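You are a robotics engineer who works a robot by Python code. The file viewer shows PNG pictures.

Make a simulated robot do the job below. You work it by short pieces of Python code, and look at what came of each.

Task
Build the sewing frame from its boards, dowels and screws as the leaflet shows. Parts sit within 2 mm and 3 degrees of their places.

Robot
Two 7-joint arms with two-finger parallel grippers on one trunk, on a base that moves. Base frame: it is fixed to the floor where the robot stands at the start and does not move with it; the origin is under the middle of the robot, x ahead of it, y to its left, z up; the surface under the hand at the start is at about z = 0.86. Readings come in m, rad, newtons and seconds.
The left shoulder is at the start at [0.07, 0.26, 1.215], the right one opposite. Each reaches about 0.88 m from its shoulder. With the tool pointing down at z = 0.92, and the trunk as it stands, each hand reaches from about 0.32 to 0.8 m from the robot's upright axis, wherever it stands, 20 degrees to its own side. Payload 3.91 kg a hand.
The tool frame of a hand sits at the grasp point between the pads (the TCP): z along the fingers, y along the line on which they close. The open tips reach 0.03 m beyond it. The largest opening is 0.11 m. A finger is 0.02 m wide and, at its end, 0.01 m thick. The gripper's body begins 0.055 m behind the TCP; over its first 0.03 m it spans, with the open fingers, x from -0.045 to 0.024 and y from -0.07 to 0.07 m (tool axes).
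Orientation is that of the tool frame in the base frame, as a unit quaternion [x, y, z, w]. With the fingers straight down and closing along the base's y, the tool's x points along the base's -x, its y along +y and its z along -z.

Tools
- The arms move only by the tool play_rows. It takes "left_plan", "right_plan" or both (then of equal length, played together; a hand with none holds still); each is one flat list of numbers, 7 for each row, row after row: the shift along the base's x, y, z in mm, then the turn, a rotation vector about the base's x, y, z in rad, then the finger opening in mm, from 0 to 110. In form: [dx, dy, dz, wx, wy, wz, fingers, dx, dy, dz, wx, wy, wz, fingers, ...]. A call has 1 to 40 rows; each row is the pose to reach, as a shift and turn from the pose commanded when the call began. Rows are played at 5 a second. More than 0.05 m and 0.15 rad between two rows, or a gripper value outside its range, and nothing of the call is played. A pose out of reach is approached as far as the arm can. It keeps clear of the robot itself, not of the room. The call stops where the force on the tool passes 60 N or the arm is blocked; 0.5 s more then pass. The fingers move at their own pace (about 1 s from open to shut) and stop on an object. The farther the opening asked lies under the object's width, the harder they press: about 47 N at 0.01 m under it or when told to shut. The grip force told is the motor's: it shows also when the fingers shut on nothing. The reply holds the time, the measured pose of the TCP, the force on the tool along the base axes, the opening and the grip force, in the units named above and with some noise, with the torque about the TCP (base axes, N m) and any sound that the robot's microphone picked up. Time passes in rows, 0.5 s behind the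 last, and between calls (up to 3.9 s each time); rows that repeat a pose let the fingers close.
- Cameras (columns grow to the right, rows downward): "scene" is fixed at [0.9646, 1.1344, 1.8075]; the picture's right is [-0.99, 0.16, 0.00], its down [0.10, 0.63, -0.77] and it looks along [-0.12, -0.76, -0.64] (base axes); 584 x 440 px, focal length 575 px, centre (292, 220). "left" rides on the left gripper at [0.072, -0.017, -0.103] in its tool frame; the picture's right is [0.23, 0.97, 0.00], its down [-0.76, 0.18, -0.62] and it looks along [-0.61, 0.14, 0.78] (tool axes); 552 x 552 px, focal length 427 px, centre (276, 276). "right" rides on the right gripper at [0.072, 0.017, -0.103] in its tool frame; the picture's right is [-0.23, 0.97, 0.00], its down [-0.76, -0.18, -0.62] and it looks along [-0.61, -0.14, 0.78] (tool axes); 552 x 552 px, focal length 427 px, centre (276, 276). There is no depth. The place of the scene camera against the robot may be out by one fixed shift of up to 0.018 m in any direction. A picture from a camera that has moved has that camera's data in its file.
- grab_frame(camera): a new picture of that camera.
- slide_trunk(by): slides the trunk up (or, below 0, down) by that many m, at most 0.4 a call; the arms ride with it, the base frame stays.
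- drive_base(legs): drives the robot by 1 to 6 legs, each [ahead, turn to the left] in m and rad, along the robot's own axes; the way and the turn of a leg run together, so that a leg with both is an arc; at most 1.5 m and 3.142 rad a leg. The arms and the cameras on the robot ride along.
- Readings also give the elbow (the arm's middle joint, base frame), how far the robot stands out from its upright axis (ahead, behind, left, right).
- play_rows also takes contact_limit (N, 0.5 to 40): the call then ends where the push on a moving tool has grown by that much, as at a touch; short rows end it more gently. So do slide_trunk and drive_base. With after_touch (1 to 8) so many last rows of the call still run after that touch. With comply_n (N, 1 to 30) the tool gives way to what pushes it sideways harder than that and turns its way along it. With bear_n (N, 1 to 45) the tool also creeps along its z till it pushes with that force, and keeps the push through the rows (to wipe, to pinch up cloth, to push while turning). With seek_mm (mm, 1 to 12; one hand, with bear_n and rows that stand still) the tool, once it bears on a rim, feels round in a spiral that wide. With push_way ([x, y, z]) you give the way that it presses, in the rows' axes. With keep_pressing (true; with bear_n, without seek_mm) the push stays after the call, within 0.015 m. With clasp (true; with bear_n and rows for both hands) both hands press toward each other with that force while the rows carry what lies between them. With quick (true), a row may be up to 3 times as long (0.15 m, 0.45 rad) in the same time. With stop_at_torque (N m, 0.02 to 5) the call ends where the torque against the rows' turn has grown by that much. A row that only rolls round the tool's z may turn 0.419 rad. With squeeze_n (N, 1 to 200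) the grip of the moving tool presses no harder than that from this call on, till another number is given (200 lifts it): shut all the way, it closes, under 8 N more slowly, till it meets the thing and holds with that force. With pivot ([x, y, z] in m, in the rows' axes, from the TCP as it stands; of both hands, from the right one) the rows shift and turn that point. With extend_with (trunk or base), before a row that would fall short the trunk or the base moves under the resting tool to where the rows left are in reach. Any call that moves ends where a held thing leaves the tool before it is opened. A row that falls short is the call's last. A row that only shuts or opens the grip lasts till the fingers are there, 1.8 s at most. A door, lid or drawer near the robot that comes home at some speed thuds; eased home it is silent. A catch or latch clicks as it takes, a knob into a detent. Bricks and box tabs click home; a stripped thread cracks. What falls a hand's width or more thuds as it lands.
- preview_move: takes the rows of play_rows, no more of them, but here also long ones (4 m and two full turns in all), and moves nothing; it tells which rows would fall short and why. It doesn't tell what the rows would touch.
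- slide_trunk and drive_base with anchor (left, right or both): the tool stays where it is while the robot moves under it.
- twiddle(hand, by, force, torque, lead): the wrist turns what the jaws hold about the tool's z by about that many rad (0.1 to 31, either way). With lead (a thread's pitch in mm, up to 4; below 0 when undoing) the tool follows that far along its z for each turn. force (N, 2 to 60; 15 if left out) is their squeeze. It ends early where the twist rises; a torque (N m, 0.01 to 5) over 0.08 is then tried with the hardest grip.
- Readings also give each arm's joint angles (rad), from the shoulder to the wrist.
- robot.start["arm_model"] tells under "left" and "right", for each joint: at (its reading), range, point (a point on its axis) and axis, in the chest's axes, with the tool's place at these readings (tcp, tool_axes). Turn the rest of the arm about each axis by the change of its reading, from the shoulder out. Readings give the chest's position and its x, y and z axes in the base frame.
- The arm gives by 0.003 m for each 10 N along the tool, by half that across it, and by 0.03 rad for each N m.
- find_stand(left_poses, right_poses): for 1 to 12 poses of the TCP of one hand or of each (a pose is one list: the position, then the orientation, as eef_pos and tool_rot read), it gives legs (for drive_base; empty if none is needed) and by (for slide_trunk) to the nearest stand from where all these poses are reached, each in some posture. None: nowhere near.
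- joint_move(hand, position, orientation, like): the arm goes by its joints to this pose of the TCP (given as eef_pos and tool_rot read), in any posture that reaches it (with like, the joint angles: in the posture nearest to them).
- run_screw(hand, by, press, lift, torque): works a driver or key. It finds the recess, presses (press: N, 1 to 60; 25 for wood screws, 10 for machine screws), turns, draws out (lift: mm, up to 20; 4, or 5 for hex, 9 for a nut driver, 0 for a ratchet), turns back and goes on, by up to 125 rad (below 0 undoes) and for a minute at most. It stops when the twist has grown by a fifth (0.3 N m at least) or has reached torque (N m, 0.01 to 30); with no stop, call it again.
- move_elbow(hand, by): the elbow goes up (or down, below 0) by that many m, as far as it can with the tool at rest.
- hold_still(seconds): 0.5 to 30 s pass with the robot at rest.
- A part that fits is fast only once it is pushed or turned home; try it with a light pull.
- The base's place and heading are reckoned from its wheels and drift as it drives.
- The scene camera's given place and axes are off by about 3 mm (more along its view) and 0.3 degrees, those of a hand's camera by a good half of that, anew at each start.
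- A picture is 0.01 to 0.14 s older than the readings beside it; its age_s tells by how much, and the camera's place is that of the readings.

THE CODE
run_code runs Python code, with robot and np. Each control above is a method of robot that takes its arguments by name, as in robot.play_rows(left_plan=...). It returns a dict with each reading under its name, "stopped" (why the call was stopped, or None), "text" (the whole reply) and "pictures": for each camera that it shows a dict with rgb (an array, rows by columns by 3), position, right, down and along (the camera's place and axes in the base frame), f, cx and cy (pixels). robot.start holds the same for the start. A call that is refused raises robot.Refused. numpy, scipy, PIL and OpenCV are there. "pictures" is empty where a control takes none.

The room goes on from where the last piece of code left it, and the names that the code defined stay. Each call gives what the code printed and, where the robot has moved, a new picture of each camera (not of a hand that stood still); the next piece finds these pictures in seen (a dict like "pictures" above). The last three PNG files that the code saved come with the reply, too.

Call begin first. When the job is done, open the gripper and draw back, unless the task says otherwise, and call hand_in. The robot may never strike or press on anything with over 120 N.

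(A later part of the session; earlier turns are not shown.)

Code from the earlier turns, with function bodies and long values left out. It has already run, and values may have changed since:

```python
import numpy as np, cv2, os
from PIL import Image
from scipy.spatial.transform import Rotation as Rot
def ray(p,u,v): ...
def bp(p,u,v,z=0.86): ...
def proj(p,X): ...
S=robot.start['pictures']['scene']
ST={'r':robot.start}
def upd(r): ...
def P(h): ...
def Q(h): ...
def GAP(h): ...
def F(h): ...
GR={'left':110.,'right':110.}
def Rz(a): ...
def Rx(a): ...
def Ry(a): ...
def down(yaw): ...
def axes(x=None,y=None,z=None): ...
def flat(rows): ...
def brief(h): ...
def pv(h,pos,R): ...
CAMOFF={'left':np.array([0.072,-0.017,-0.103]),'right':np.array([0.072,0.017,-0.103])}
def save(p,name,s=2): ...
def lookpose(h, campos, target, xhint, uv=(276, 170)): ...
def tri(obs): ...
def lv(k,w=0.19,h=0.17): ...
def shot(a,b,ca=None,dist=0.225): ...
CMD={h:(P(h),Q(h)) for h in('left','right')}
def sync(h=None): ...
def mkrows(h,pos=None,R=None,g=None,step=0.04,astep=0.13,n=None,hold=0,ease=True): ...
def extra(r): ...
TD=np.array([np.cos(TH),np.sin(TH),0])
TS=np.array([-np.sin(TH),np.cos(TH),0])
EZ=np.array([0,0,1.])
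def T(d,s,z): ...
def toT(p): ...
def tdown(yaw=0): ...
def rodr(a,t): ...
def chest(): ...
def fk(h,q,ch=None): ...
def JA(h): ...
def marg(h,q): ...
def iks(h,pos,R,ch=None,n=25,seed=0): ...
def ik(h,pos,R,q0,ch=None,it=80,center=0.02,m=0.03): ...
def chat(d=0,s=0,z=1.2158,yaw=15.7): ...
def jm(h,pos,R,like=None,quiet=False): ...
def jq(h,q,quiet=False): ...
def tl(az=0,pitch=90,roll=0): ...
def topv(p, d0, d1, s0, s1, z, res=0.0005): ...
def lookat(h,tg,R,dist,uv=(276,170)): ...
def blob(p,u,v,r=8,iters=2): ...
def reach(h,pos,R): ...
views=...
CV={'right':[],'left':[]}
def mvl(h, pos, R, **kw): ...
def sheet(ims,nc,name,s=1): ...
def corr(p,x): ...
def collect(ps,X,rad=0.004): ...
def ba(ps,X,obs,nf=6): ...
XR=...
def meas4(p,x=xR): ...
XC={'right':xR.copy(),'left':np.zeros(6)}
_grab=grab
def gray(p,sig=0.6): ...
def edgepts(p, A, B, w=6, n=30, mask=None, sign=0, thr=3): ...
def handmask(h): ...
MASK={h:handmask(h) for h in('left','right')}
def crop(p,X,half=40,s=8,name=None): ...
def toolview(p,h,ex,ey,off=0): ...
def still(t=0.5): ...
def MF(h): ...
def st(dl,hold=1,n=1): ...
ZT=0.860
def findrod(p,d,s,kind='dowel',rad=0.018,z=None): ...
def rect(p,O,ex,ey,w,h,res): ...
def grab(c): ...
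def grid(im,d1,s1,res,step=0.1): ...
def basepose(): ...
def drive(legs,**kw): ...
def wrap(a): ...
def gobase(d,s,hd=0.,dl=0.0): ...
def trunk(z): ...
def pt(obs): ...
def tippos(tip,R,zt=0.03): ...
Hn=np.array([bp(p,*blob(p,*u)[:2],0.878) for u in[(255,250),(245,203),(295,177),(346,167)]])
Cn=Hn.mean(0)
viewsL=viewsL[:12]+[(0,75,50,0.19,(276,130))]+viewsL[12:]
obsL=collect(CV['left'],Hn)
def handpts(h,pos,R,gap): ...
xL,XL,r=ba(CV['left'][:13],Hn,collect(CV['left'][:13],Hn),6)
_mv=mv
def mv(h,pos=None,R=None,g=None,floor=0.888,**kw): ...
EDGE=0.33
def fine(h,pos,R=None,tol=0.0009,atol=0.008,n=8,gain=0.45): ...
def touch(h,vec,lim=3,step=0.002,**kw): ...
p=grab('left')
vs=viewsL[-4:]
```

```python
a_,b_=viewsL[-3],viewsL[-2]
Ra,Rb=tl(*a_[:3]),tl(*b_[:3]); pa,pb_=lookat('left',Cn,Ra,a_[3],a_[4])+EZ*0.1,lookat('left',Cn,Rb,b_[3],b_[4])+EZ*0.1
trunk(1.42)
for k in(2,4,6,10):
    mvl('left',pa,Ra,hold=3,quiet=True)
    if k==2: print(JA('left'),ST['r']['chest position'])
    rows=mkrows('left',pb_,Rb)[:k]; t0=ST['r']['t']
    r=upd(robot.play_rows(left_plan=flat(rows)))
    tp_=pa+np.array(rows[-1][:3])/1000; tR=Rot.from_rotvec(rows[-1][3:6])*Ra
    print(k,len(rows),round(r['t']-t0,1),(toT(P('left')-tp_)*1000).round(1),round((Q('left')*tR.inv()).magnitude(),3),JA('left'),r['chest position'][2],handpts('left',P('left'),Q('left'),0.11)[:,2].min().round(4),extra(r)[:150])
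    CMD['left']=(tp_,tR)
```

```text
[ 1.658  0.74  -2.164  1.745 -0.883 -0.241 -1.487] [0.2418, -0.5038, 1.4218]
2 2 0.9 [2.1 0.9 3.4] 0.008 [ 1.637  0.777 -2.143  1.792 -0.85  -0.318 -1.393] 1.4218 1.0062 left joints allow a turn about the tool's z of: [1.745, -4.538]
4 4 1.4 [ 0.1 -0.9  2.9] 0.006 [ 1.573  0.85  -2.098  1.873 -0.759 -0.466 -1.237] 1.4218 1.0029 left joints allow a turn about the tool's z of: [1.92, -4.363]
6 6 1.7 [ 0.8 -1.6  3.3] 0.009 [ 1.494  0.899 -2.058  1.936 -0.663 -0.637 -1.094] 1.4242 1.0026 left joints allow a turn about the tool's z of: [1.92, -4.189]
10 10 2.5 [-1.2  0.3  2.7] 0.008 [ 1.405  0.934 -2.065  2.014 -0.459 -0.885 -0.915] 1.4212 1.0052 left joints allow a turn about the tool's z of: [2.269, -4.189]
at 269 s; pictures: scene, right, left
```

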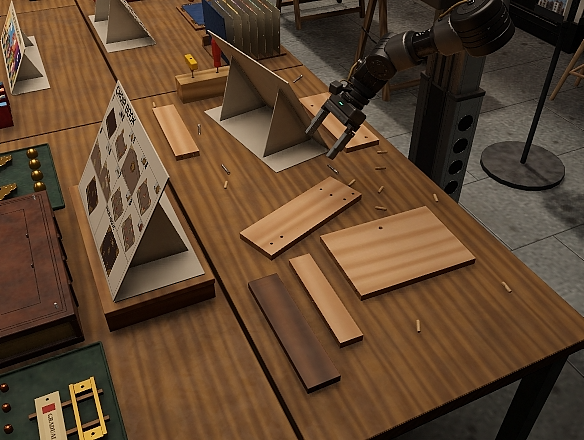

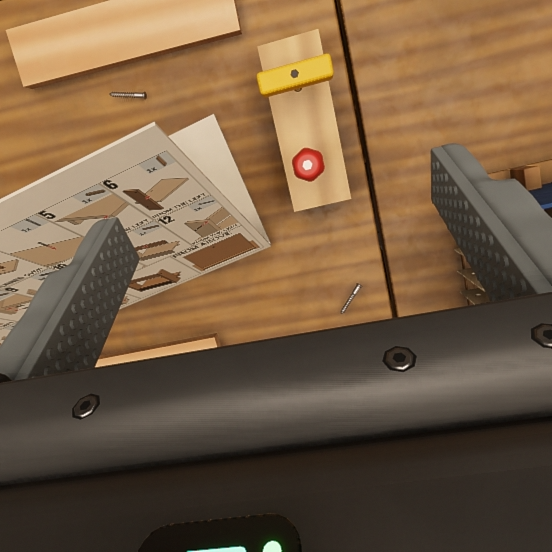

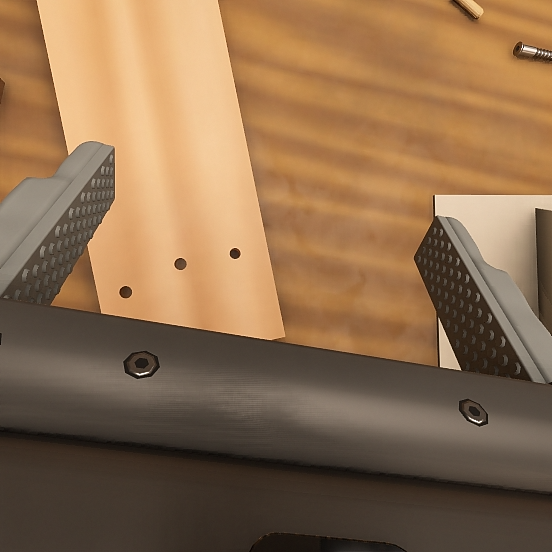

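```python
LOG=[]
def upd(r):
    ST['r']=r; LOG.append({k:v for k,v in r.items() if k not in('pictures',)}); return r
def extra(r):
    return ' | '.join(l for l in r['text'].split('\n') if not l.startswith(('t:','left_','right_','trunk travel','robot x','stands out','chest','left joints allow','right joints allow')))
def brief(h):
    r=ST['r']; m=Q(h).as_matrix()
    print(h,'t',r['t'],'dsz',toT(P(h)),'z',toT(m[:,2]).round(2),'F',toT(r[h+'_force']).round(1),'gap',r[h+'_finger_gap'],'gf',r[h+'_grasp_force'],'marg %.2f'%marg(h,JA(h)),'STOP' if r['stopped'] else '')
SIDEH=np.array([[17.3,16],[17.3,50.1],[54.3,61.3],[90.3,61.3],[27.5,267],[27.5,301]])/1000  # Y,Z
def fit2d(A,B):
    # rigid 2D map A->B
    a,b=A.mean(0),B.mean(0); H=(A-a).T@(B-b); th=np.arctan2(H[0,1]-H[1,0],H[0,0]+H[1,1])
    Rm=np.array([[np.cos(th),-np.sin(th)],[np.sin(th),np.cos(th)]]); t=b-Rm@a
    return th,t,np.abs(A@Rm.T+t-B).max()
def sideholes(p,th,t,z=0.8785,idx=range(6),tol=14):
    # th: azimuth of the side's Y axis, t: its front bottom corner (d,s); inner face up
    Rm=np.array([[np.cos(th),-np.sin(th)],[np.sin(th),np.cos(th)]]); A=[];B=[]
    for j in idx:
        x=Rm@SIDEH[j]+t; X=T(x[0],x[1],z); u,v=proj(p,X); dist=(X-p['position'])@p['along']
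        if not(15<u<537 and 15<v<537) or MASK[p['cam']][int(v),int(u)]: continue
        bl=blob(p,u,v,int(0.004*427/dist*1.5+6),3)
        if bl is None or np.hypot(bl[0]-u,bl[1]-v)>tol or not 0.4<bl[2]/(np.pi*(0.004*427/dist)**2)<1.4: continue
        A.append(SIDEH[j]); B.append(toT(bp(p,bl[0],bl[1],z))[:2])
    th,t,e=fit2d(np.array(A),np.array(B)); print('side: n',len(A),'Yaz %.2f'%np.degrees(th),t,'err %.1f'%(e*1000)); return th,t
trunk(1.33)
mv('left',T(0.70,-0.14,1.15),tl(0,65),hold=3); p=grab('left')
thA,tA=sideholes(p,np.radians(-69),np.array([0.548,-0.15]))
def rot2(th): return np.array([[np.cos(th),-np.sin(th)],[np.sin(th),np.cos(th)]])
def drag(h,c0,az0,c1,az1,z=0.878,force=10,g=90,step=0.012,astep=0.06):
    mvl(h,T(c0[0],c0[1],z+0.09),tl(az0,90),g=g,quiet=True)
    mv(h,T(c0[0],c0[1],z+0.038),quiet=True,floor=z)
    touch(h,[0,0,-0.014],lim=3,quiet=True)
    r=_mv(h,T(c1[0],c1[1],P(h)[2]),tl(az1,90),step=step,astep=astep,hold=2,bear_n=force); print(r[h+'_wrist_torque'])
    mv(h,P(h)+EZ*0.06,quiet=True)
cA=rot2(thA)@[0.056,0.165]+tA; print(cA)
drag('left',cA,np.degrees(thA)+180,cA+[0.07,-0.05],np.degrees(thA)+180-15)
mvl('left',T(0.72,-0.17,1.15),tl(0,65),g=110,hold=3); p=grab('left')
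thE=thA-np.radians(15); tE=cA+[0.07,-0.05]-rot2(thE)@[0.056,0.165]; print('expected',np.degrees(thE),tE)
```

```text
left t 273.1 dsz [ 0.699  -0.1415  1.151 ] z [ 0.43 -0.   -0.9 ] F [ 0.3  0.2 -0.5] gap 0.1099 gf 0.0 marg 0.30 
side: n 4 Yaz -69.02 [ 0.5489 -0.1501] err 0.3
[ 0.7231 -0.1433]
left t 280.1 dsz [ 0.7238 -0.1421  0.9079] z [ 0.  0. -1.] F [0.3 0.2 0.7] gap 0.0899 gf 0.0 marg 0.31 STOP
left t 282.2 dsz [ 0.7794 -0.1839  0.9079] z [-0.  0. -1.] F [-1.1  3.7  8.1] gap 0.0898 gf 0.0 marg -0.01 
!! off by [-0.0157  0.0054  0.    ] 0.052 left hand out of reach, approached as far as the arm can: row 8 (row 8: joint 3 at its end (1 is at the shoulder); short by 0.006 m and 0.017 rad)
[0.14, -0.34, 0.14]
left t 287.3 dsz [ 0.7203 -0.1674  1.1461] z [ 0.42 -0.01 -0.91] F [-0.2 -0.4  0.3] gap 0.1098 gf 0.1 marg 0.44 
expected -84.02084654529767 [ 0.6231 -0.1548]
at 287 s; pictures: scene, right, left
```

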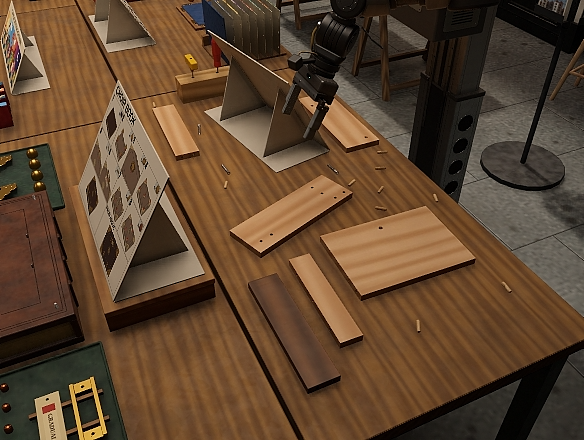

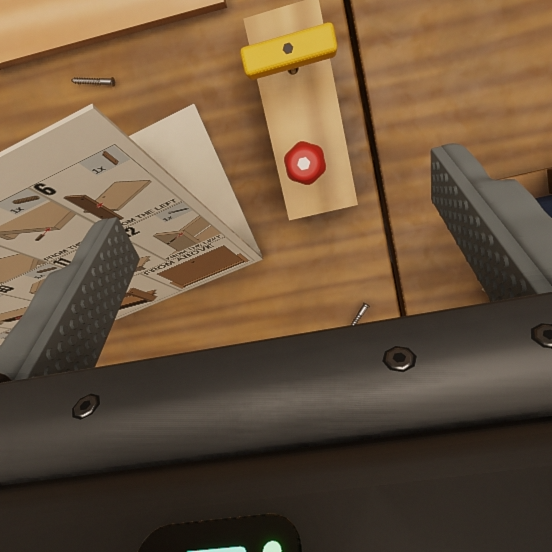

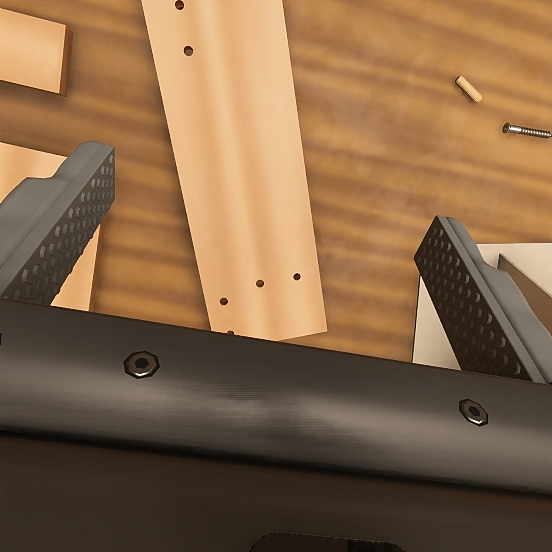

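```python
thA,tA=sideholes(p,np.radians(-73),tA+[0.058,-0.028],tol=25)
def wrapd(a): return (a+180)%360-180
def headdir(p,o):
    # returns azimuth of head->tip
    a=np.radians(o['a']); e=TD*np.cos(a)+TS*np.sin(a); n=np.cross(EZ,e)
    im=rect(p,T(o['d'],o['s'],ZT+0.004)-0.032*e-0.008*n,e,n,0.064,0.016,0.0002).astype(float)
    f=(im[...,0]-im[...,2])/(im.sum(2)/3+20); bg=np.median(np.r_[f[:8],f[-8:]]); m=np.clip((bg-f)/bg*2-0.3,0,1)
    w=m.sum(0)*0.2; xs=np.where(w>2.5)[0]; x0,x1=xs[0],xs[-1]
    A,B=w[x0:x0+20].mean(),w[x1-20:x1].mean()
    return (o['a'] if A>B else o['a']+180),round(A,1),round(B,1),(x0+x1)/2*0.0002-0.032,(x1-x0)*0.2
def seerod(h,d,s,kind,pitch=80,az=0,dist=0.2,rad=0.02,move=True):
    R=tl(az,pitch)
    if move: mvl(h,lookat(h,T(d,s,ZT),R,dist,(276,150)),R,g=max(GR[h],90),hold=3,quiet=True)
    p=grab(h); o,v=findrod(p,d,s,kind,rad)
    if kind=='screw':
        a,A,B,off,L=headdir(p,o); o['w']=(A,B,round(L,1))
        o['d']+=off*np.cos(np.radians(o['a'])); o['s']+=off*np.sin(np.radians(o['a'])); o['a']=wrapd(a)
    print({k:(round(float(x),4) if k!='w' else tuple(float(y) for y in x)) for k,x in o.items()}); o['vis']=v
    return o
def grip(h,g,hold=2,**kw):
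    r=_mv(h,g=g,n=1,hold=hold,quiet=True,**kw); return GAP(h)
def lowz(h,pos,R,gap=0.02):
    return min((np.array(pos)+R.apply([sx*0.01,0,0.03]))[2] for sx in(-1,1))
def cornerpos(c,R):
    # TCP such that the finger's lowest edge (or the tip's middle if upright) is at c
    x=R.apply([1,0,0]); sx=0 if abs(x[2])<0.03 else -np.sign(x[2])
    return np.array(c)-R.apply([sx*0.01,0,0.03])
def pickrod(h,d,s,az,pitch=90,g=26,lift=0.06,sq=None):
    R=tl(az,pitch); pos=cornerpos(T(d,s,ZT),R)
    mvl(h,pos+EZ*0.05,R,g=g,quiet=True)
    mv(h,pos+EZ*0.012,hold=2,quiet=True,floor=0.866); e=fine(h,pos+EZ*0.012,R,tol=0.0013,n=4)
    r=touch(h,[0,0,-0.016],lim=2.5,quiet=True) if False else _touchq(h,[0,0,-0.016],2.5)
    zc=lowz(h,P(h),Q(h)); ex=(toT(P(h)-pos)*1000).round(1)
    if zc>ZT+0.003: print('touched high',zc); _mv(h,P(h)+EZ*0.03); return None
    gp=grip(h,0,hold=3,**({} if sq is None else dict(squeeze_n=sq)))
    gpose=(P(h),Q(h))
    _mv(h,CMD[h][0]+EZ*lift,step=0.02,quiet=True); print('pick: err',ex,'tip z %.4f'%zc,'gap',gp,GAP(h))
    return gpose
def _touchq(h,vec,lim,step=0.002,**kw):
    vec=np.array(vec,float); n=int(np.ceil(np.linalg.norm(vec)/step)); tp=CMD[h][0]+vec
    rows=mkrows(h,tp,n=n,ease=False); c0=CMD[h][0]
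    r=upd(robot.play_rows(**{h+'_plan':flat(rows)},contact_limit=lim,**kw))
    if r['stopped']:
        u=vec/np.linalg.norm(vec); CMD[h]=(c0+u*((P(h)-c0)@u),CMD[h][1])
        if 'as much as was asked' not in r['stopped']: print('STOP',r['stopped']); sync(h)
    else: CMD[h]=(tp,CMD[h][1])
    return r
def placerod(h,d,s,az,pitch=90,g=24,hi=0.06):
    R=tl(az,pitch); pos=cornerpos(T(d,s,ZT),R)
    mvl(h,pos+EZ*hi,R,quiet=True); gp=GAP(h)
    mv(h,pos+EZ*0.008,hold=1,quiet=True,floor=0.862,step=0.025)
    _touchq(h,[0,0,-0.012],2.5); zc=lowz(h,P(h),Q(h))
    grip(h,14,hold=1); grip(h,g,hold=0)
    _mv(h,CMD[h][0]+EZ*0.05,step=0.025,quiet=True); print('place: gap',gp,'tip z %.4f'%zc)
def best_az(a,c=0):
    a=wrapd(a-c); return c+(a if abs(a)<=90 else wrapd(a+180))
drive([[-0.08,0]])
o=seerod('left',0.368,-0.072,'dowel'); Image.fromarray(o['vis']).save('a.png')
pickrod('left',o['d'],o['s'],best_az(o['a']))
```

```text
side: n 2 Yaz -69.97 [ 0.6159 -0.1796] err 5.8
{'d': 0.3704, 's': -0.072, 'a': 70.0, 'score': 72.9}
pick: err [-0.5 -1.1  0.3] tip z 0.8603 gap 0.0063 0.0063
at 302 s; pictures: scene, right, left, a.png
```

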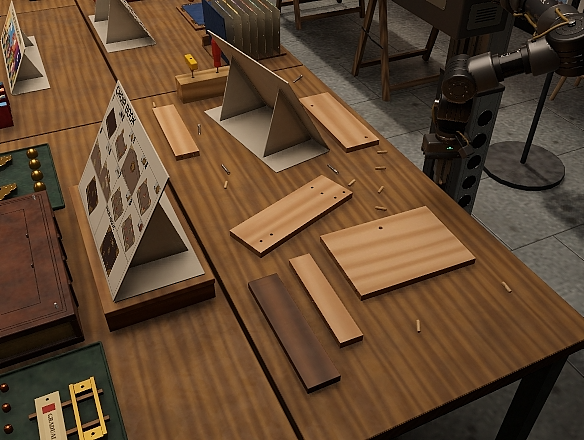

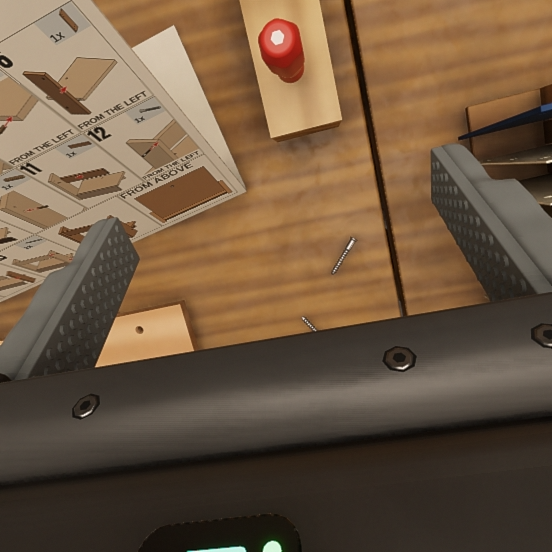

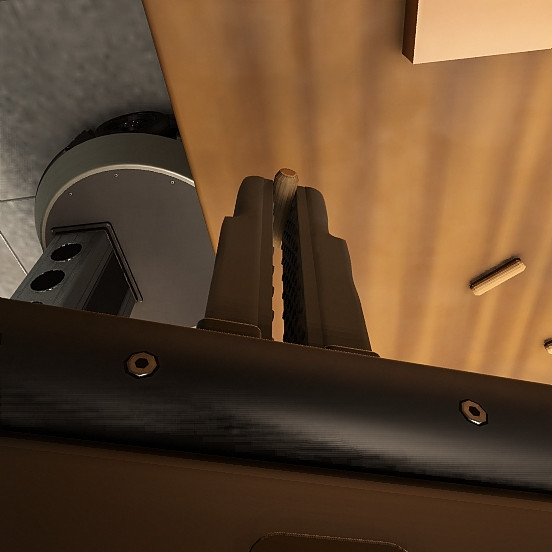

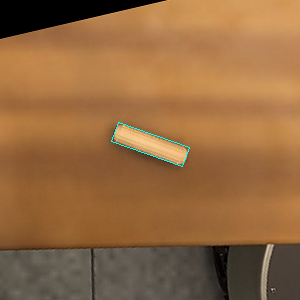

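```python
COLS=[-0.09,-0.12,-0.15,-0.18,-0.21]
placerod('left',0.39,COLS[0],0)
def relocate(h,d,s,kind,d1,s1,pitch=90):
    o=seerod(h,d,s,kind)
    assert o['score']>20
    if kind=='dowel': az=best_az(o['a']); az1=0
    else:
        az=o['a']; az1=0
        if abs(az)>125: az=wrapd(az+180); az1=None
    assert az1 is not None,'needs two turns'
    assert pickrod(h,o['d'],o['s'],az,pitch) is not None
    assert GAP(h)>0.003
    placerod(h,d1,s1,az1)
for (d,s),(d1,s1) in [((0.483,-0.163),(0.39,COLS[1])),((0.432,-0.251),(0.39,COLS[2])),((0.385,-0.32),(0.39,COLS[3])),((0.524,-0.092),(0.39,COLS[4])),((0.54,-0.221),(0.45,COLS[0]))]:
    relocate('left',d,s,'dowel',d1,s1)
relocate('left',0.558,-0.302,'screw',0.53,COLS[0])
mvl('left',T(0.55,-0.16,1.1),tl(0,75),g=110,hold=3)
```

```text
place: gap 0.0063 tip z 0.8599
{'d': 0.4822, 's': -0.1622, 'a': 36.0, 'score': 45.2}
pick: err [-1.1  1.7  0.4] tip z 0.8604 gap 0.0062 0.0062
place: gap 0.0062 tip z 0.8599
{'d': 0.4312, 's': -0.2514, 'a': 161.0, 'score': 39.1}
pick: err [-0.7 -1.2 -0.9] tip z 0.8591 gap 0.0061 0.0061
place: gap 0.0061 tip z 0.8603
{'d': 0.3838, 's': -0.32, 'a': 164.0, 'score': 49.4}
pick: err [-1.1  0.3 -0.8] tip z 0.8592 gap 0.0062 0.0062
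place: gap 0.0062 tip z 0.8598
{'d': 0.524, 's': -0.0932, 'a': 142.0, 'score': 40.3}
pick: err [ 0.7 -1.8  0.6] tip z 0.8606 gap 0.0061 0.0061
place: gap 0.0061 tip z 0.8602
{'d': 0.5412, 's': -0.2222, 'a': 30.0, 'score': 51.8}
pick: err [-0.6  0.  -0.5] tip z 0.8595 gap 0.0064 0.0064
place: gap 0.0064 tip z 0.8589
{'d': 0.5587, 's': -0.3021, 'a': -81.0, 'score': 24.9, 'w': (2.4, 3.8, 48.2)}
touched high 0.8709773884681188
left t 416.8 dsz [ 0.5573 -0.3012  0.9304] z [ 0. -0. -1.] F [ 0.3 -0.3 -1.1] gap 0.0262 gf 0.1 marg 0.42 
Traceback (most recent call last):
  File "code45", line 17, in <module>
    relocate('left',0.558,-0.302,'screw',0.53,COLS[0])
    ~~~~~~~~^^^^^^^^^^^^^^^^^^^^^^^^^^^^^^^^^^^^^^^^^^
  File "code45", line 12, in relocate
    assert pickrod(h,o['d'],o['s'],az,pitch) is not None
           ^^^^^^^^^^^^^^^^^^^^^^^^^^^^^^^^^^^^^^^^^^^^^
AssertionError
at 417 s; pictures: scene, left
```

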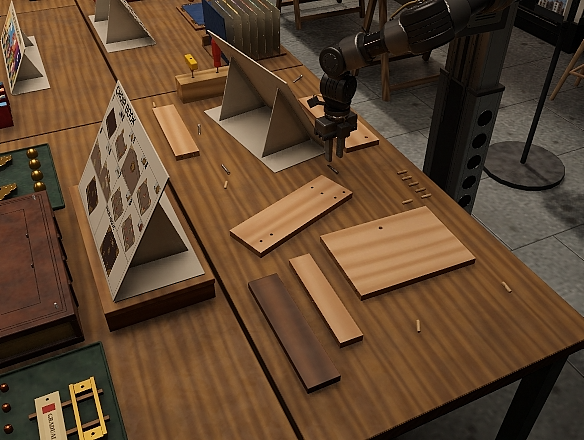

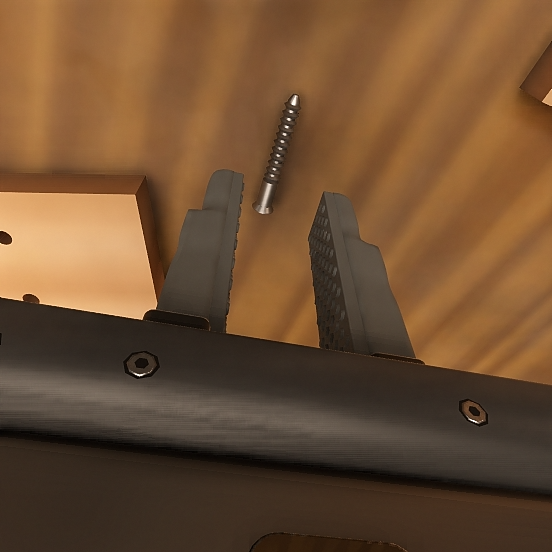

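```python
for l in LOG[-3:]: print(l['t'],toT(l['left_force']),l['left_wrist_torque'],(l['stopped'] or '')[:60])
sc_=grab('scene')
def shift(box):
    a=cv2.cvtColor(S['rgb'],cv2.COLOR_RGB2GRAY).astype(np.float32)[box[1]:box[3],box[0]:box[2]]; b=cv2.cvtColor(sc_['rgb'],cv2.COLOR_RGB2GRAY).astype(np.float32)[box[1]:box[3],box[0]:box[2]]
    return np.round(cv2.phaseCorrelate(a,b)[0],2)
print('leaflet shift px',shift((255,140,305,180)),shift((200,95,250,135)))
LEAF=dict(a=np.array([0.535,-0.385]),b=np.array([0.604,-0.801]))
def leafdist(X):
    # distance (approx.) from the leaflet's prism; X in base coords
    Y=toT(np.atleast_2d(X)); a,b=LEAF['a'],LEAF['b']; L=np.linalg.norm(b-a); u=(b-a)/L; n=np.array([-u[1],u[0]])
    x=(Y[:,:2]-a)@u; y=(Y[:,:2]-a)@n; z=Y[:,2]-ZT
    Pp=np.c_[y,z]; V=np.array([[0,0],[0.142,0.275],[0.178,0]]); dm=np.full(len(y),9.); ins=np.ones(len(y),bool)
    for i in range(3):
        A,B=V[i],V[(i+1)%3]; e=B-A; t=np.clip((Pp-A)@e/(e@e),0,1); dm=np.minimum(dm,np.linalg.norm(Pp-A-t[:,None]*e,axis=1)); ins&=((Pp-A)@[e[1],-e[0]])>0
    dm[ins]=0
    return np.hypot(dm,np.maximum(0,np.maximum(-x,x-L)))
def armclear(h,q):
    p,R_,pts,_=fk(h,q); out=[]
    for A,B,r in[(pts[2],pts[3],0.065),(pts[3],pts[4],0.06),(pts[4],pts[5],0.05),(pts[5],pts[6]+R_[:,2]*0.03,0.045)]:
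        out.append(leafdist(A+np.linspace(0,1,10)[:,None]*(B-A)).min()-r)
    return min(out)
def mv(h,pos=None,R=None,g=None,floor=0.888,lm=0.015,**kw):
    p0,R0=CMD[h]; p1=p0 if pos is None else np.array(pos,float); R1=R0 if R is None else R
    w=(R1*R0.inv()).as_rotvec(); gp=max(GAP(h),(GR[h] if g is None else g)/1000)
    def low(f):
        X=handpts(h,p0+(p1-p0)*f,Rot.from_rotvec(w*f)*R0,gp); on=toT(X)[:,0]>EDGE-0.008
        return (X[on,2].min() if on.any() else 9),leafdist(X).min()
    z0,l0=low(0); zs,ls=np.min([low(f) for f in np.linspace(0.05,1,20)],0)
    assert zs>=min(floor,z0-0.0015),('hand too low',round(zs,4),floor)
    assert ls>=min(lm,l0-0.001),('hand near leaflet',round(ls,4))
    if ls<0.2:
        q=JA(h); a0=armclear(h,q)
        for f in(0.33,0.66,1):
            q,e=ik(h,p0+(p1-p0)*f,Rot.from_rotvec(w*f)*R0,q,center=0.0,it=25,m=0); ac=armclear(h,q)
            assert ac>=min(lm,a0-0.002),('arm near leaflet',round(ac,3))
    return _mv(h,pos,R,g,**kw)
print(leafdist(handpts('left',P('left')-EZ*0.03,Q('left'),0.026)).min())
```

```text
414.7 [-1.6907  0.2675  2.    ] [-0.12, -0.19, -0.06] 
415.9 [-0.7702  0.2165  0.7   ] [-0.03, -0.03, -0.03] stopped in row 4 (left hand): the force on the tool changed 
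416.8 [ 0.331  -0.3008 -1.1   ] [-0.02, -0.04, -0.02] 
leaflet shift px [-0.64  0.24] [-0.34  0.04]
0.0
at 417 s; pictures: none, as the robot has not moved
```

```python
mv('left',P('left')+T(-0.02,0.06,0.03),quiet=True)
pickrod('left',0.5587,-0.3021,99); placerod('left',0.53,-0.17,120)
relocate('left',0.53,-0.17,'screw',0.53,COLS[0])
# two screws at the right end: the right hand brings them over
o=seerod('right',0.50,-0.89,'screw',pitch=80,dist=0.3,rad=0.03)
o2=seerod('right',0.41,-0.85,'screw',move=False,rad=0.03)
sheet([o['vis'],o2['vis']],2,'a.png',0.6)
```

```text
pick: err [-1.2  0.9 -0.2] tip z 0.8598 gap 0.0056 0.0055
place: gap 0.0055 tip z 0.8598
{'d': 0.5276, 's': -0.1698, 'a': -57.0, 'score': 23.5, 'w': (2.1, 3.7, 48.6)}
pick: err [-2.3  0.5 -0.2] tip z 0.8598 gap 0.0055 0.0055
place: gap 0.0055 tip z 0.8606
{'d': 0.5073, 's': -0.8968, 'a': 140.0, 'score': 23.7, 'w': (4.3, 3.1, 47.6)}
{'d': 0.4179, 's': -0.8474, 'a': 32.0, 'score': 32.3, 'w': (5.0, 3.2, 51.6)}
at 463 s; pictures: scene, right, left, a.png
```

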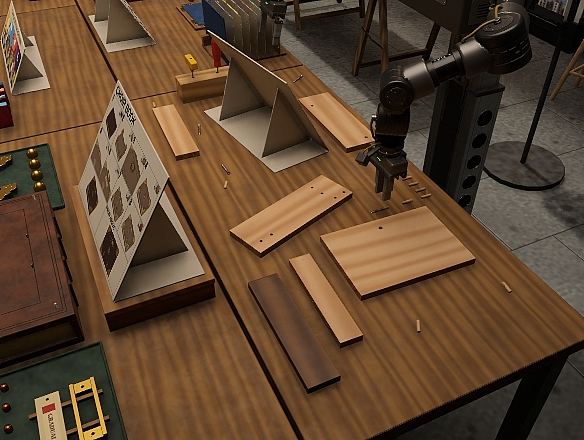

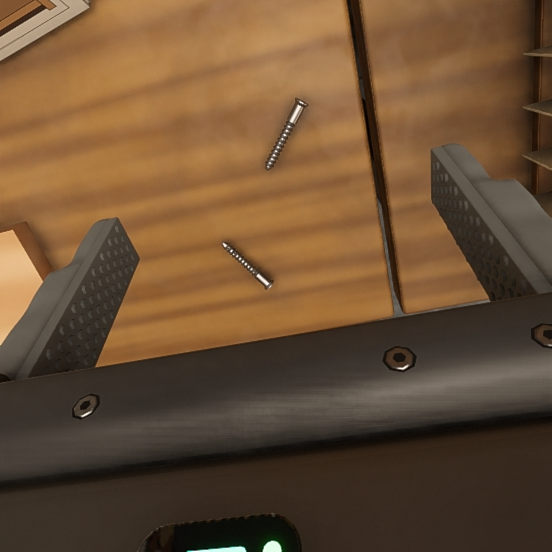

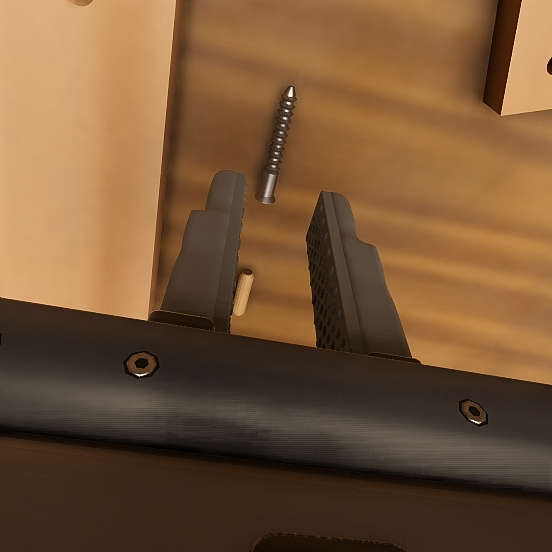

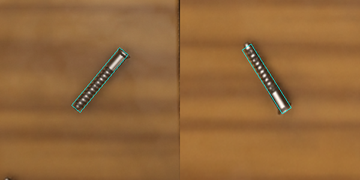

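```python
mv('left',T(0.52,-0.05,1.12),tl(0,80),g=110,quiet=True)
print(reach('right',cornerpos(T(0.40,-0.30,ZT),tl(45,90)),tl(45,90)),reach('right',cornerpos(T(0.45,-0.32,ZT),tl(45,90)),tl(45,90)))
pickrod('right',o['d'],o['s'],o['a'])
mvl('right',T(0.42,-0.7,0.99),tl(70,90),quiet=True)
placerod('right',0.45,-0.30,45)
mv('right',T(0.42,-0.45,1.0),quiet=True)
pickrod('right',o2['d'],o2['s'],o2['a'])
placerod('right',0.385,-0.30,45)
mv('right',T(0.45,-0.5,1.05),tl(20,90),quiet=True); mv('right',T(0.5,-0.8,1.2),tl(0,80),g=110,quiet=True)
relocate('left',0.45,-0.30,'screw',0.53,COLS[1]); relocate('left',0.385,-0.30,'screw',0.53,COLS[2])
```

```text
False False
pick: err [-2.5  1.3 -0.6] tip z 0.8594 gap 0.0051 0.0051
right t 482.3 dsz [ 0.4377 -0.4     0.9591] z [ 0.    0.01 -1.  ] F [ 0.1 -0.2  0.8] gap 0.0051 gf 46.5 marg -0.01 
!! off by [ 0.0152 -0.0996  0.0091] 0.109 right hand out of reach, approached as far as the arm can: row 10 (row 10: joint 2, 5 at its end (1 is at the shoulder); short by 0.029 m and 0.035 rad)
right t 482.9 dsz [ 0.4378 -0.3995  0.959 ] z [ 0.01  0.   -1.  ] F [ 0.1 -0.3  0.4] gap 0.0051 gf 46.7 marg -0.01 
!! off by [ 0.0152 -0.0991  0.061 ] 0.003 right hand out of reach, approached as far as the arm can: row 1 (row 1: joint 2, 5 at its end (1 is at the shoulder); short by 0.009 m and 0.0 rad)
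place: gap 0.0051 tip z 0.9172
pick: err [ 0.2  0.9 -0.7] tip z 0.8593 gap 0.0054 0.0054
right t 502.2 dsz [ 0.3915 -0.3994  0.9509] z [-0. -0. -1.] F [0.5 0.2 0.4] gap 0.0054 gf 46.7 marg -0.01 
!! off by [ 0.0332 -0.094   0.0009] 0.042 right hand out of reach, approached as far as the arm can: row 13 (row 13: joint 2, 5 at its end (1 is at the shoulder); short by 0.019 m and 0.0 rad)
right t 502.4 dsz [ 0.3914 -0.3991  0.9508] z [-0. -0. -1.] F [ 0.3 -0.3  0.1] gap 0.0054 gf 46.8 marg -0.01 
!! off by [ 0.033  -0.0937  0.0528] 0.002 right hand out of reach, approached as far as the arm can: row 1 (row 1: joint 2, 5 at its end (1 is at the shoulder); short by 0.009 m and 0.0 rad)
place: gap 0.0054 tip z 0.9073
Traceback (most recent call last):
  File "code48", line 11, in <module>
    relocate('left',0.45,-0.30,'screw',0.53,COLS[1]); relocate('left',0.385,-0.30,'screw',0.53,COLS[2])
    ~~~~~~~~^^^^^^^^^^^^^^^^^^^^^^^^^^^^^^^^^^^^^^^^
  File "code45", line 5, in relocate
    o=seerod(h,d,s,kind)
  File "code44", line 17, in seerod
    a,A,B,off,L=headdir(p,o); o['w']=(A,B,round(L,1))
                ~~~~~~~^^^^^
  File "code44", line 9, in headdir
    w=m.sum(0)*0.2; xs=np.where(w>2.5)[0]; x0,x1=xs[0],xs[-1]
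                                                 ~~^^^
IndexError: index 0 is out of bounds for axis 0 with size 0
at 514 s; pictures: scene, right, left
```

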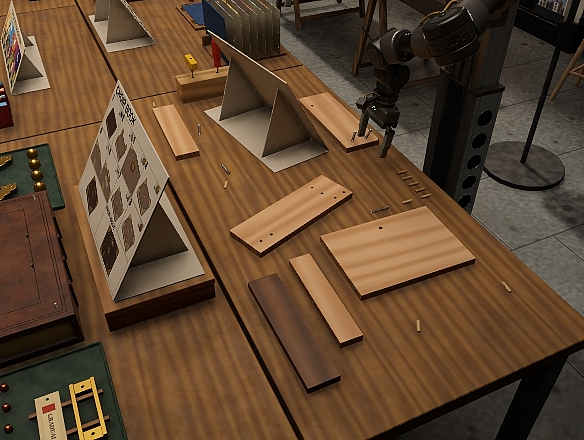

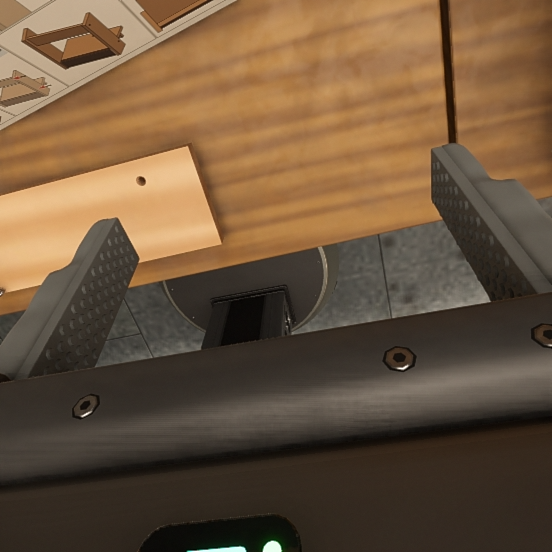

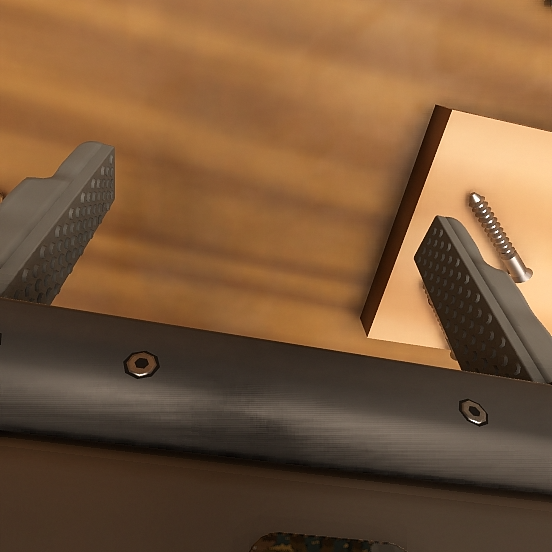

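```python
class Bad(Exception): pass
def _mv(h,pos=None,R=None,g=None,step=0.04,astep=0.13,n=None,hold=1,quiet=False,ease=True,strict=True,**kw):
    rows=mkrows(h,pos,R,g,step,astep,n,hold,ease)
    assert len(rows)<=40,len(rows)
    soft=any(k in kw for k in('contact_limit','bear_n','comply_n'))
    r=upd(robot.play_rows(**{h+'_plan':flat(rows)},**kw))
    if g is not None: GR[h]=g
    tp=CMD[h][0] if pos is None else np.array(pos,float); tR=CMD[h][1] if R is None else R
    e=np.linalg.norm(P(h)-tp); ea=(Q(h)*tR.inv()).magnitude(); short='out of reach' in r['text']
    bad=bool(r['stopped']) or short or e>0.015 or ea>0.12
    if bad or 'bear_n' in kw or 'comply_n' in kw: sync(h)
    else: CMD[h]=(tp,tR)
    if not quiet or (bad and not soft): brief(h)
    if extra(r) and not(quiet and 'as much as was asked' in extra(r)): print('>>',extra(r))
    if strict and (short or (bad and not soft)): raise Bad('off by %s %.3f'%(toT(P(h)-tp),ea))
    return r
def seerod(h,d,s,kind,pitch=80,az=0,dist=0.2,rad=0.02,move=True,z0=ZT):
    R=tl(az,pitch)
    if move: mvl(h,lookat(h,T(d,s,z0),R,dist,(276,150)),R,g=max(GR[h],90),hold=3,quiet=True)
    p=grab(h); o,v=findrod(p,d,s,kind,rad,z=z0+0.004); o['z']=z0
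    if kind=='screw':
        a,A,B,off,L=headdir(p,o); o['w']=(A,B,round(L,1))
        o['d']+=off*np.cos(np.radians(o['a'])); o['s']+=off*np.sin(np.radians(o['a'])); o['a']=wrapd(a)
    print({k:(round(float(x),4) if k!='w' else tuple(float(y) for y in x)) for k,x in o.items()}); o['vis']=v
    return o
def headdir(p,o):
    a=np.radians(o['a']); e=TD*np.cos(a)+TS*np.sin(a); n=np.cross(EZ,e)
    im=rect(p,T(o['d'],o['s'],o['z']+0.004)-0.032*e-0.008*n,e,n,0.064,0.016,0.0002).astype(float)
    f=(im[...,0]-im[...,2])/(im.sum(2)/3+20); bg=np.median(np.r_[f[:8],f[-8:]]); m=np.clip((bg-f)/bg*2-0.3,0,1)
    w=m.sum(0)*0.2; xs=np.where(w>0.45*np.median(w[80:240]))[0]; x0,x1=xs[0],xs[-1]
    A,B=w[x0:x0+20].mean(),w[x1-20:x1].mean()
    return (o['a'] if A>B else o['a']+180),round(A,1),round(B,1),(x0+x1)/2*0.0002-0.032,(x1-x0)*0.2
def pickrod(h,d,s,az,pitch=90,g=26,lift=0.06,sq=None,z0=ZT):
    R=tl(az,pitch); pos=cornerpos(T(d,s,z0),R)
    assert reach(h,pos,R),'no reach'
    assert leafdist(handpts(h,pos,R,g/1000)).min()>0.012
    mvl(h,pos+EZ*0.05,R,g=g,quiet=True)
    mv(h,pos+EZ*0.012,hold=2,quiet=True,floor=0.866); e=fine(h,pos+EZ*0.012,R,tol=0.0013,n=4)
    r=_touchq(h,[0,0,-0.016],2.5)
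    zc=lowz(h,P(h),Q(h)); ex=(toT(P(h)-pos)*1000).round(1)
    if zc>z0+0.003: _mv(h,P(h)+EZ*0.03); raise Bad('touched high %.4f'%zc)
    gp=grip(h,0,hold=3,**({} if sq is None else dict(squeeze_n=sq)))
    gpose=(P(h),Q(h))
    _mv(h,CMD[h][0]+EZ*lift,step=0.02,quiet=True); print('pick: err',ex,'tip z %.4f'%zc,'gap',gp,GAP(h))
    if GAP(h)<0.003: raise Bad('empty')
    return gpose
def placerod(h,d,s,az,pitch=90,g=24,hi=0.06,z0=ZT):
    R=tl(az,pitch); pos=cornerpos(T(d,s,z0),R)
    assert reach(h,pos,R),'no reach'
    mvl(h,pos+EZ*hi,R,quiet=True); gp=GAP(h)
    mv(h,pos+EZ*0.008,hold=1,quiet=True,floor=0.862,step=0.025)
    _touchq(h,[0,0,-0.012],2.5); zc=lowz(h,P(h),Q(h))
    if zc>z0+0.004: raise Bad('touched high %.4f'%zc)
    grip(h,14,hold=1); grip(h,g,hold=0)
    _mv(h,CMD[h][0]+EZ*0.05,step=0.025,quiet=True); print('place: gap',gp,'tip z %.4f'%zc)
o=seerod('left',0.44,-0.40,'screw',dist=0.24,z0=0.878); o2=seerod('left',0.39,-0.40,'screw',move=False,z0=0.878)
sheet([o['vis'],o2['vis']],2,'a.png',0.7)
```

```text
{'d': 0.4372, 's': -0.4039, 'a': 50.0, 'score': 15.2, 'z': 0.878, 'w': (2.5, 1.5, 51.4)}
{'d': 0.3902, 's': -0.3963, 'a': 41.0, 'score': 22.1, 'z': 0.878, 'w': (4.5, 2.1, 52.6)}
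at 516 s; pictures: scene, left, a.png
```

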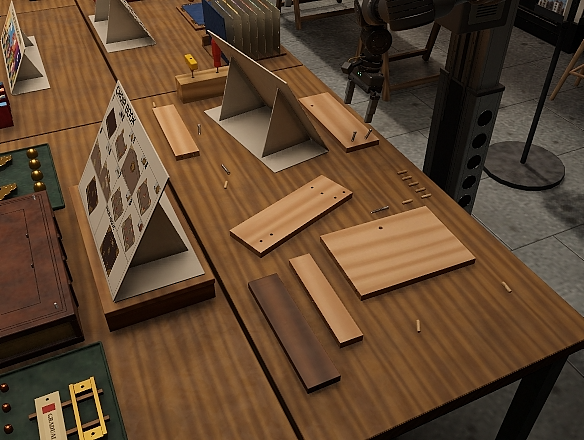

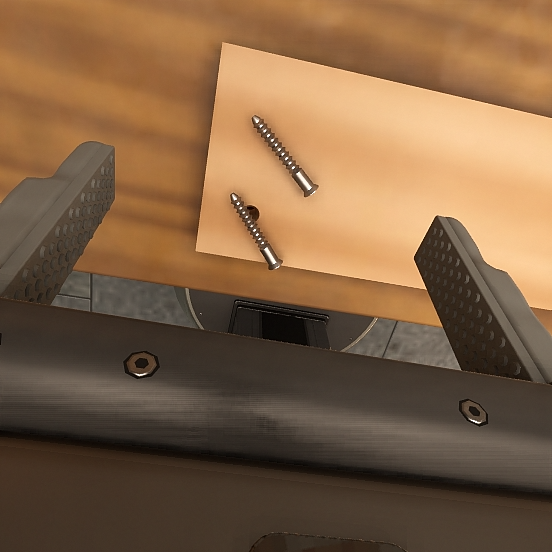

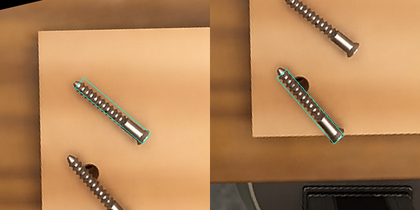

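```python
pickrod('left',o2['d'],o2['s'],o2['a'],z0=0.878); placerod('left',0.53,COLS[1],0,hi=0.07)
mv('left',T(0.45,-0.3,1.0),quiet=True)
o=seerod('left',0.437,-0.404,'screw',dist=0.22,z0=0.878)
pickrod('left',o['d'],o['s'],o['a'],z0=0.878); placerod('left',0.53,COLS[2],0,hi=0.07)
d0,s0,_=basepose()
for dd in(0.2,0.26,0.3):
  for zc in(1.33,1.42):
    ch=chat(dd,s0,zc); out=[]
    for h,d,s,az in[('left',0.845,-0.36,60),('left',0.825,-0.43,90),('right',0.83,-0.66,-70),('right',0.83,-0.66,110),('right',0.92,-0.875,90),('right',0.90,-0.76,0)]:
        R=tl(az,90); pos=cornerpos(T(d,s,ZT),R); q,e=ik(h,pos,R,[1.8,0.3,-2.1,1.5,-1.1,0.1,0],ch)
        p_,R_,pts,_=fk(h,q,ch); ac=min(leafdist(A+np.linspace(0,1,10)[:,None]*(B-A)).min()-r for A,B,r in[(pts[2],pts[3],0.065),(pts[3],pts[4],0.06),(pts[4],pts[5],0.05)])
        out.append((round(e,3),round(marg(h,q),2),round(ac,3),round(leafdist(handpts(h,pos,R,0.026)).min(),3)))
    print(dd,zc,np.array(out).tolist())
```

```text
pick: err [-1.2  0.  -0.6] tip z 0.8774 gap 0.0052 0.0052
place: gap 0.0052 tip z 0.8608
{'d': 0.4378, 's': -0.4042, 'a': 52.0, 'score': 14.3, 'z': 0.878, 'w': (2.2, 1.4, 51.4)}
pick: err [-0.8 -0.2  0. ] tip z 0.8780 gap 0.005 0.005
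place: gap 0.005 tip z 0.8602
0.2 1.33 [[0.0, 0.35, 0.037, 0.083], [0.0, 0.34, 0.023, 0.051], [0.0, 0.34, -0.002, 0.019], [0.0, 0.34, -0.001, 0.019], [0.059, 0.03, 0.028, 0.122], [0.029, 0.03, -0.007, 0.086]]
0.2 1.42 [[0.003, 0.03, 0.014, 0.083], [0.0, 0.08, 0.009, 0.051], [0.009, 0.03, -0.015, 0.019], [0.009, 0.03, -0.022, 0.019], [0.09, 0.03, 0.034, 0.122], [0.073, 0.03, -0.012, 0.086]]
0.26 1.33 [[0.0, 0.37, 0.08, 0.083], [0.0, 0.35, 0.057, 0.051], [0.0, 0.36, 0.017, 0.019], [0.0, 0.43, 0.019, 0.019], [0.0, 0.29, 0.064, 0.122], [0.0, 0.35, 0.028, 0.086]]
0.26 1.42 [[0.0, 0.4, 0.073, 0.083], [0.0, 0.37, 0.05, 0.051], [0.0, 0.37, 0.016, 0.019], [0.0, 0.42, 0.021, 0.019], [0.016, 0.03, 0.019, 0.122], [0.0, 0.12, 0.019, 0.086]]
0.3 1.33 [[0.0, 0.38, 0.098, 0.083], [0.0, 0.36, 0.076, 0.051], [0.0, 0.36, 0.028, 0.019], [0.0, 0.42, 0.031, 0.019], [0.0, 0.45, 0.102, 0.122], [0.0, 0.37, 0.052, 0.086]]
0.3 1.42 [[0.0, 0.41, 0.095, 0.083], [0.0, 0.38, 0.07, 0.051], [0.0, 0.38, 0.026, 0.019], [0.0, 0.48, 0.032, 0.019], [0.0, 0.37, 0.084, 0.122], [0.0, 0.42, 0.047, 0.086]]
at 557 s; pictures: scene, left
```

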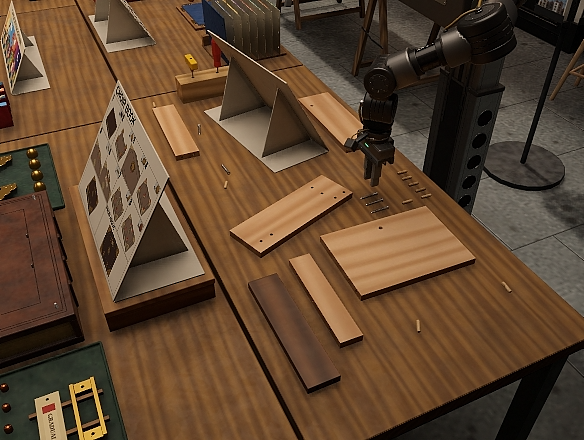

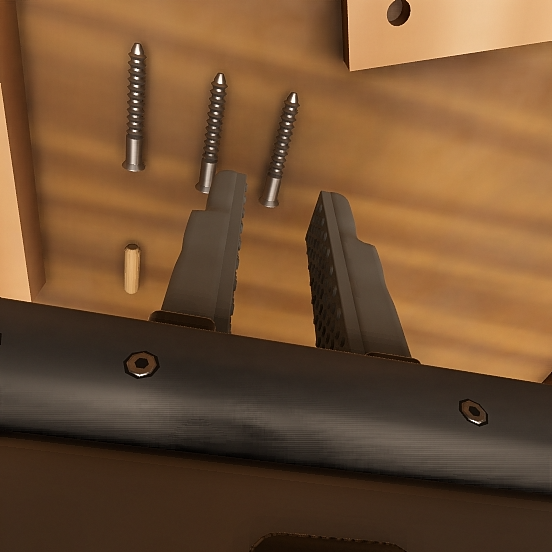

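```python
sc_=grab('scene'); d0,s0,_=basepose()
o_,dr=ray(sc_,426,170)
for ss in(s0-0.09,s0+0.09):
    t=(ss+0.0-toT(o_)[1])/toT(dr)[1]; print('column front',toT(o_+dr*t)-[d0,s0,0])
mv('left',T(0.56,-0.22,1.22),tl(0,75),g=90,quiet=True); mv('right',T(0.58,-0.85,1.24),tl(0,75),g=90,quiet=True)
trunk(1.38)
t0=ST['r']['t']; drive([[0.27-d0,0]],contact_limit=8); print(basepose(),ST['r']['t']-t0)
```

```text
column front [-0.0514 -0.09    0.4758]
column front [0.1027 0.09   0.6356]
(np.float64(0.26711249888927024), np.float64(-0.5449104173505308), np.float64(-0.004016692563109714)) 5.5
at 567 s; pictures: scene, right, left
```

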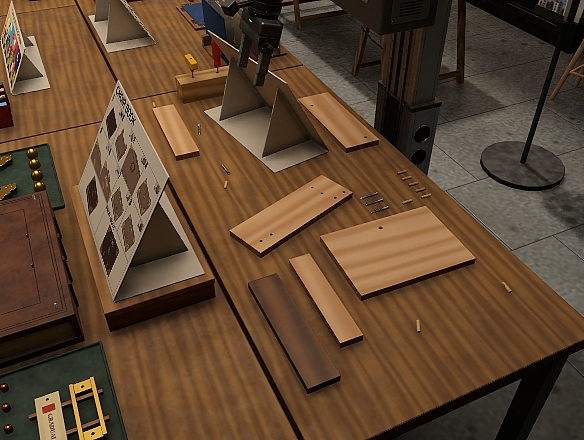

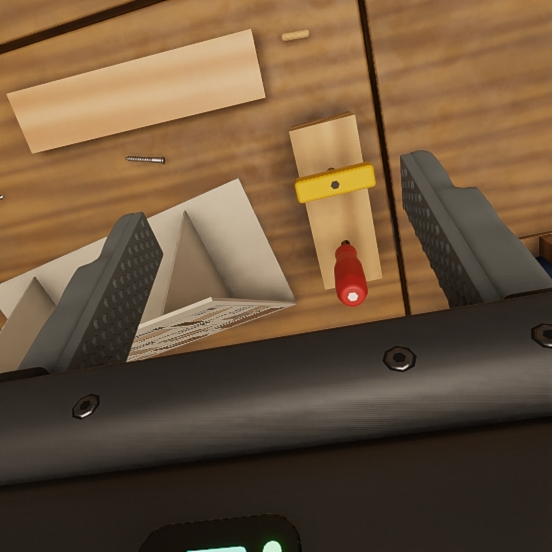

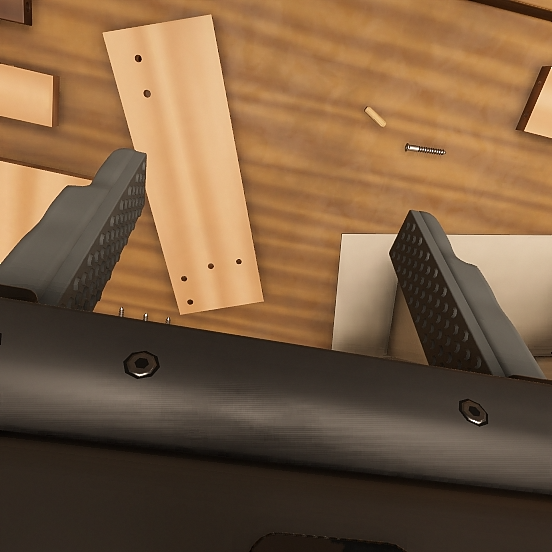

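```python
pl=grab('left'); pr=grab('right')
dwl=toT(bp(pl,375,117,0.864)); scl=toT(bp(pl,425,150,0.864)); scr=toT(bp(pr,145,159,0.864)); dwr=toT(bp(pr,295,35,0.864)); print(dwl,scl,scr,dwr)
print('leaflet base',toT(bp(pl,342,234,ZT)),toT(bp(pr,239,179,ZT)),toT(bp(pr,296,303,ZT)))
for d,s in[(0.45,-0.12),(0.45,-0.21),(0.53,-0.21)]:
    q,e=ik('left',cornerpos(T(d,s,ZT),tl()),tl(),JA('left')); print(q.round(2),round(e,4),round(marg('left',q),2))
```

```text
[ 0.8557 -0.3512  0.864 ] [ 0.8333 -0.422   0.864 ] [ 0.838  -0.6549  0.864 ] [ 0.9274 -0.8682  0.864 ]
leaflet base [ 0.7108 -0.3538  0.86  ] [ 0.787  -0.7643  0.86  ] [ 0.5972 -0.798   0.86  ]
[ 0.59  1.39 -1.65  2.23 -0.68 -0.7  -1.07] 0.0 0.29
[ 0.75  1.09 -1.81  2.35 -1.   -0.92 -0.56] 0.0 0.17
[ 0.97  1.02 -1.85  2.21 -1.05 -0.71 -0.53] 0.0 0.3
at 567 s; pictures: none, as the robot has not moved
```

```python
def via(h,pts,R=None,**kw):
    for x in pts: mvl(h,T(*x),CMD[h][1] if R is None else R,quiet=True,hold=0,**kw)
def fetchL(d,s,kind,d1,s1):
    via('left',[(0.82,-0.25,1.03)],tl(0,80))
    o=seerod('left',d,s,kind,pitch=72,dist=0.22); assert o['score']>20
    az=best_az(o['a']) if kind=='dowel' else o['a']
    assert abs(az)<135
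    pickrod('left',o['d'],o['s'],az)
    via('left',[(0.83,-0.21,0.99)]); via('left',[(0.62,-0.17,0.98)],tl())
    placerod('left',d1,s1,0)
trunk(1.35)
fetchL(dwl[0],dwl[1],'dowel',0.45,COLS[1])
via('left',[(0.62,-0.17,0.99)])
fetchL(scl[0],scl[1],'screw',0.53,COLS[3])
via('left',[(0.65,-0.17,1.05)],tl(0,85))
```

```text
{'d': 0.8553, 's': -0.3516, 'a': 63.0, 'score': 57.2, 'z': 0.86}
pick: err [ 1.2 -0.7 -0.4] tip z 0.8596 gap 0.0064 0.0064
place: gap 0.0064 tip z 0.8608
{'d': 0.8345, 's': -0.4225, 'a': -84.0, 'score': 23.0, 'z': 0.86, 'w': (2.0, 3.5, 49.4)}
pick: err [ 2.6 -0.2 -0.6] tip z 0.8594 gap 0.0055 0.0055
place: gap 0.0055 tip z 0.8611
at 625 s; pictures: scene, right, left
```

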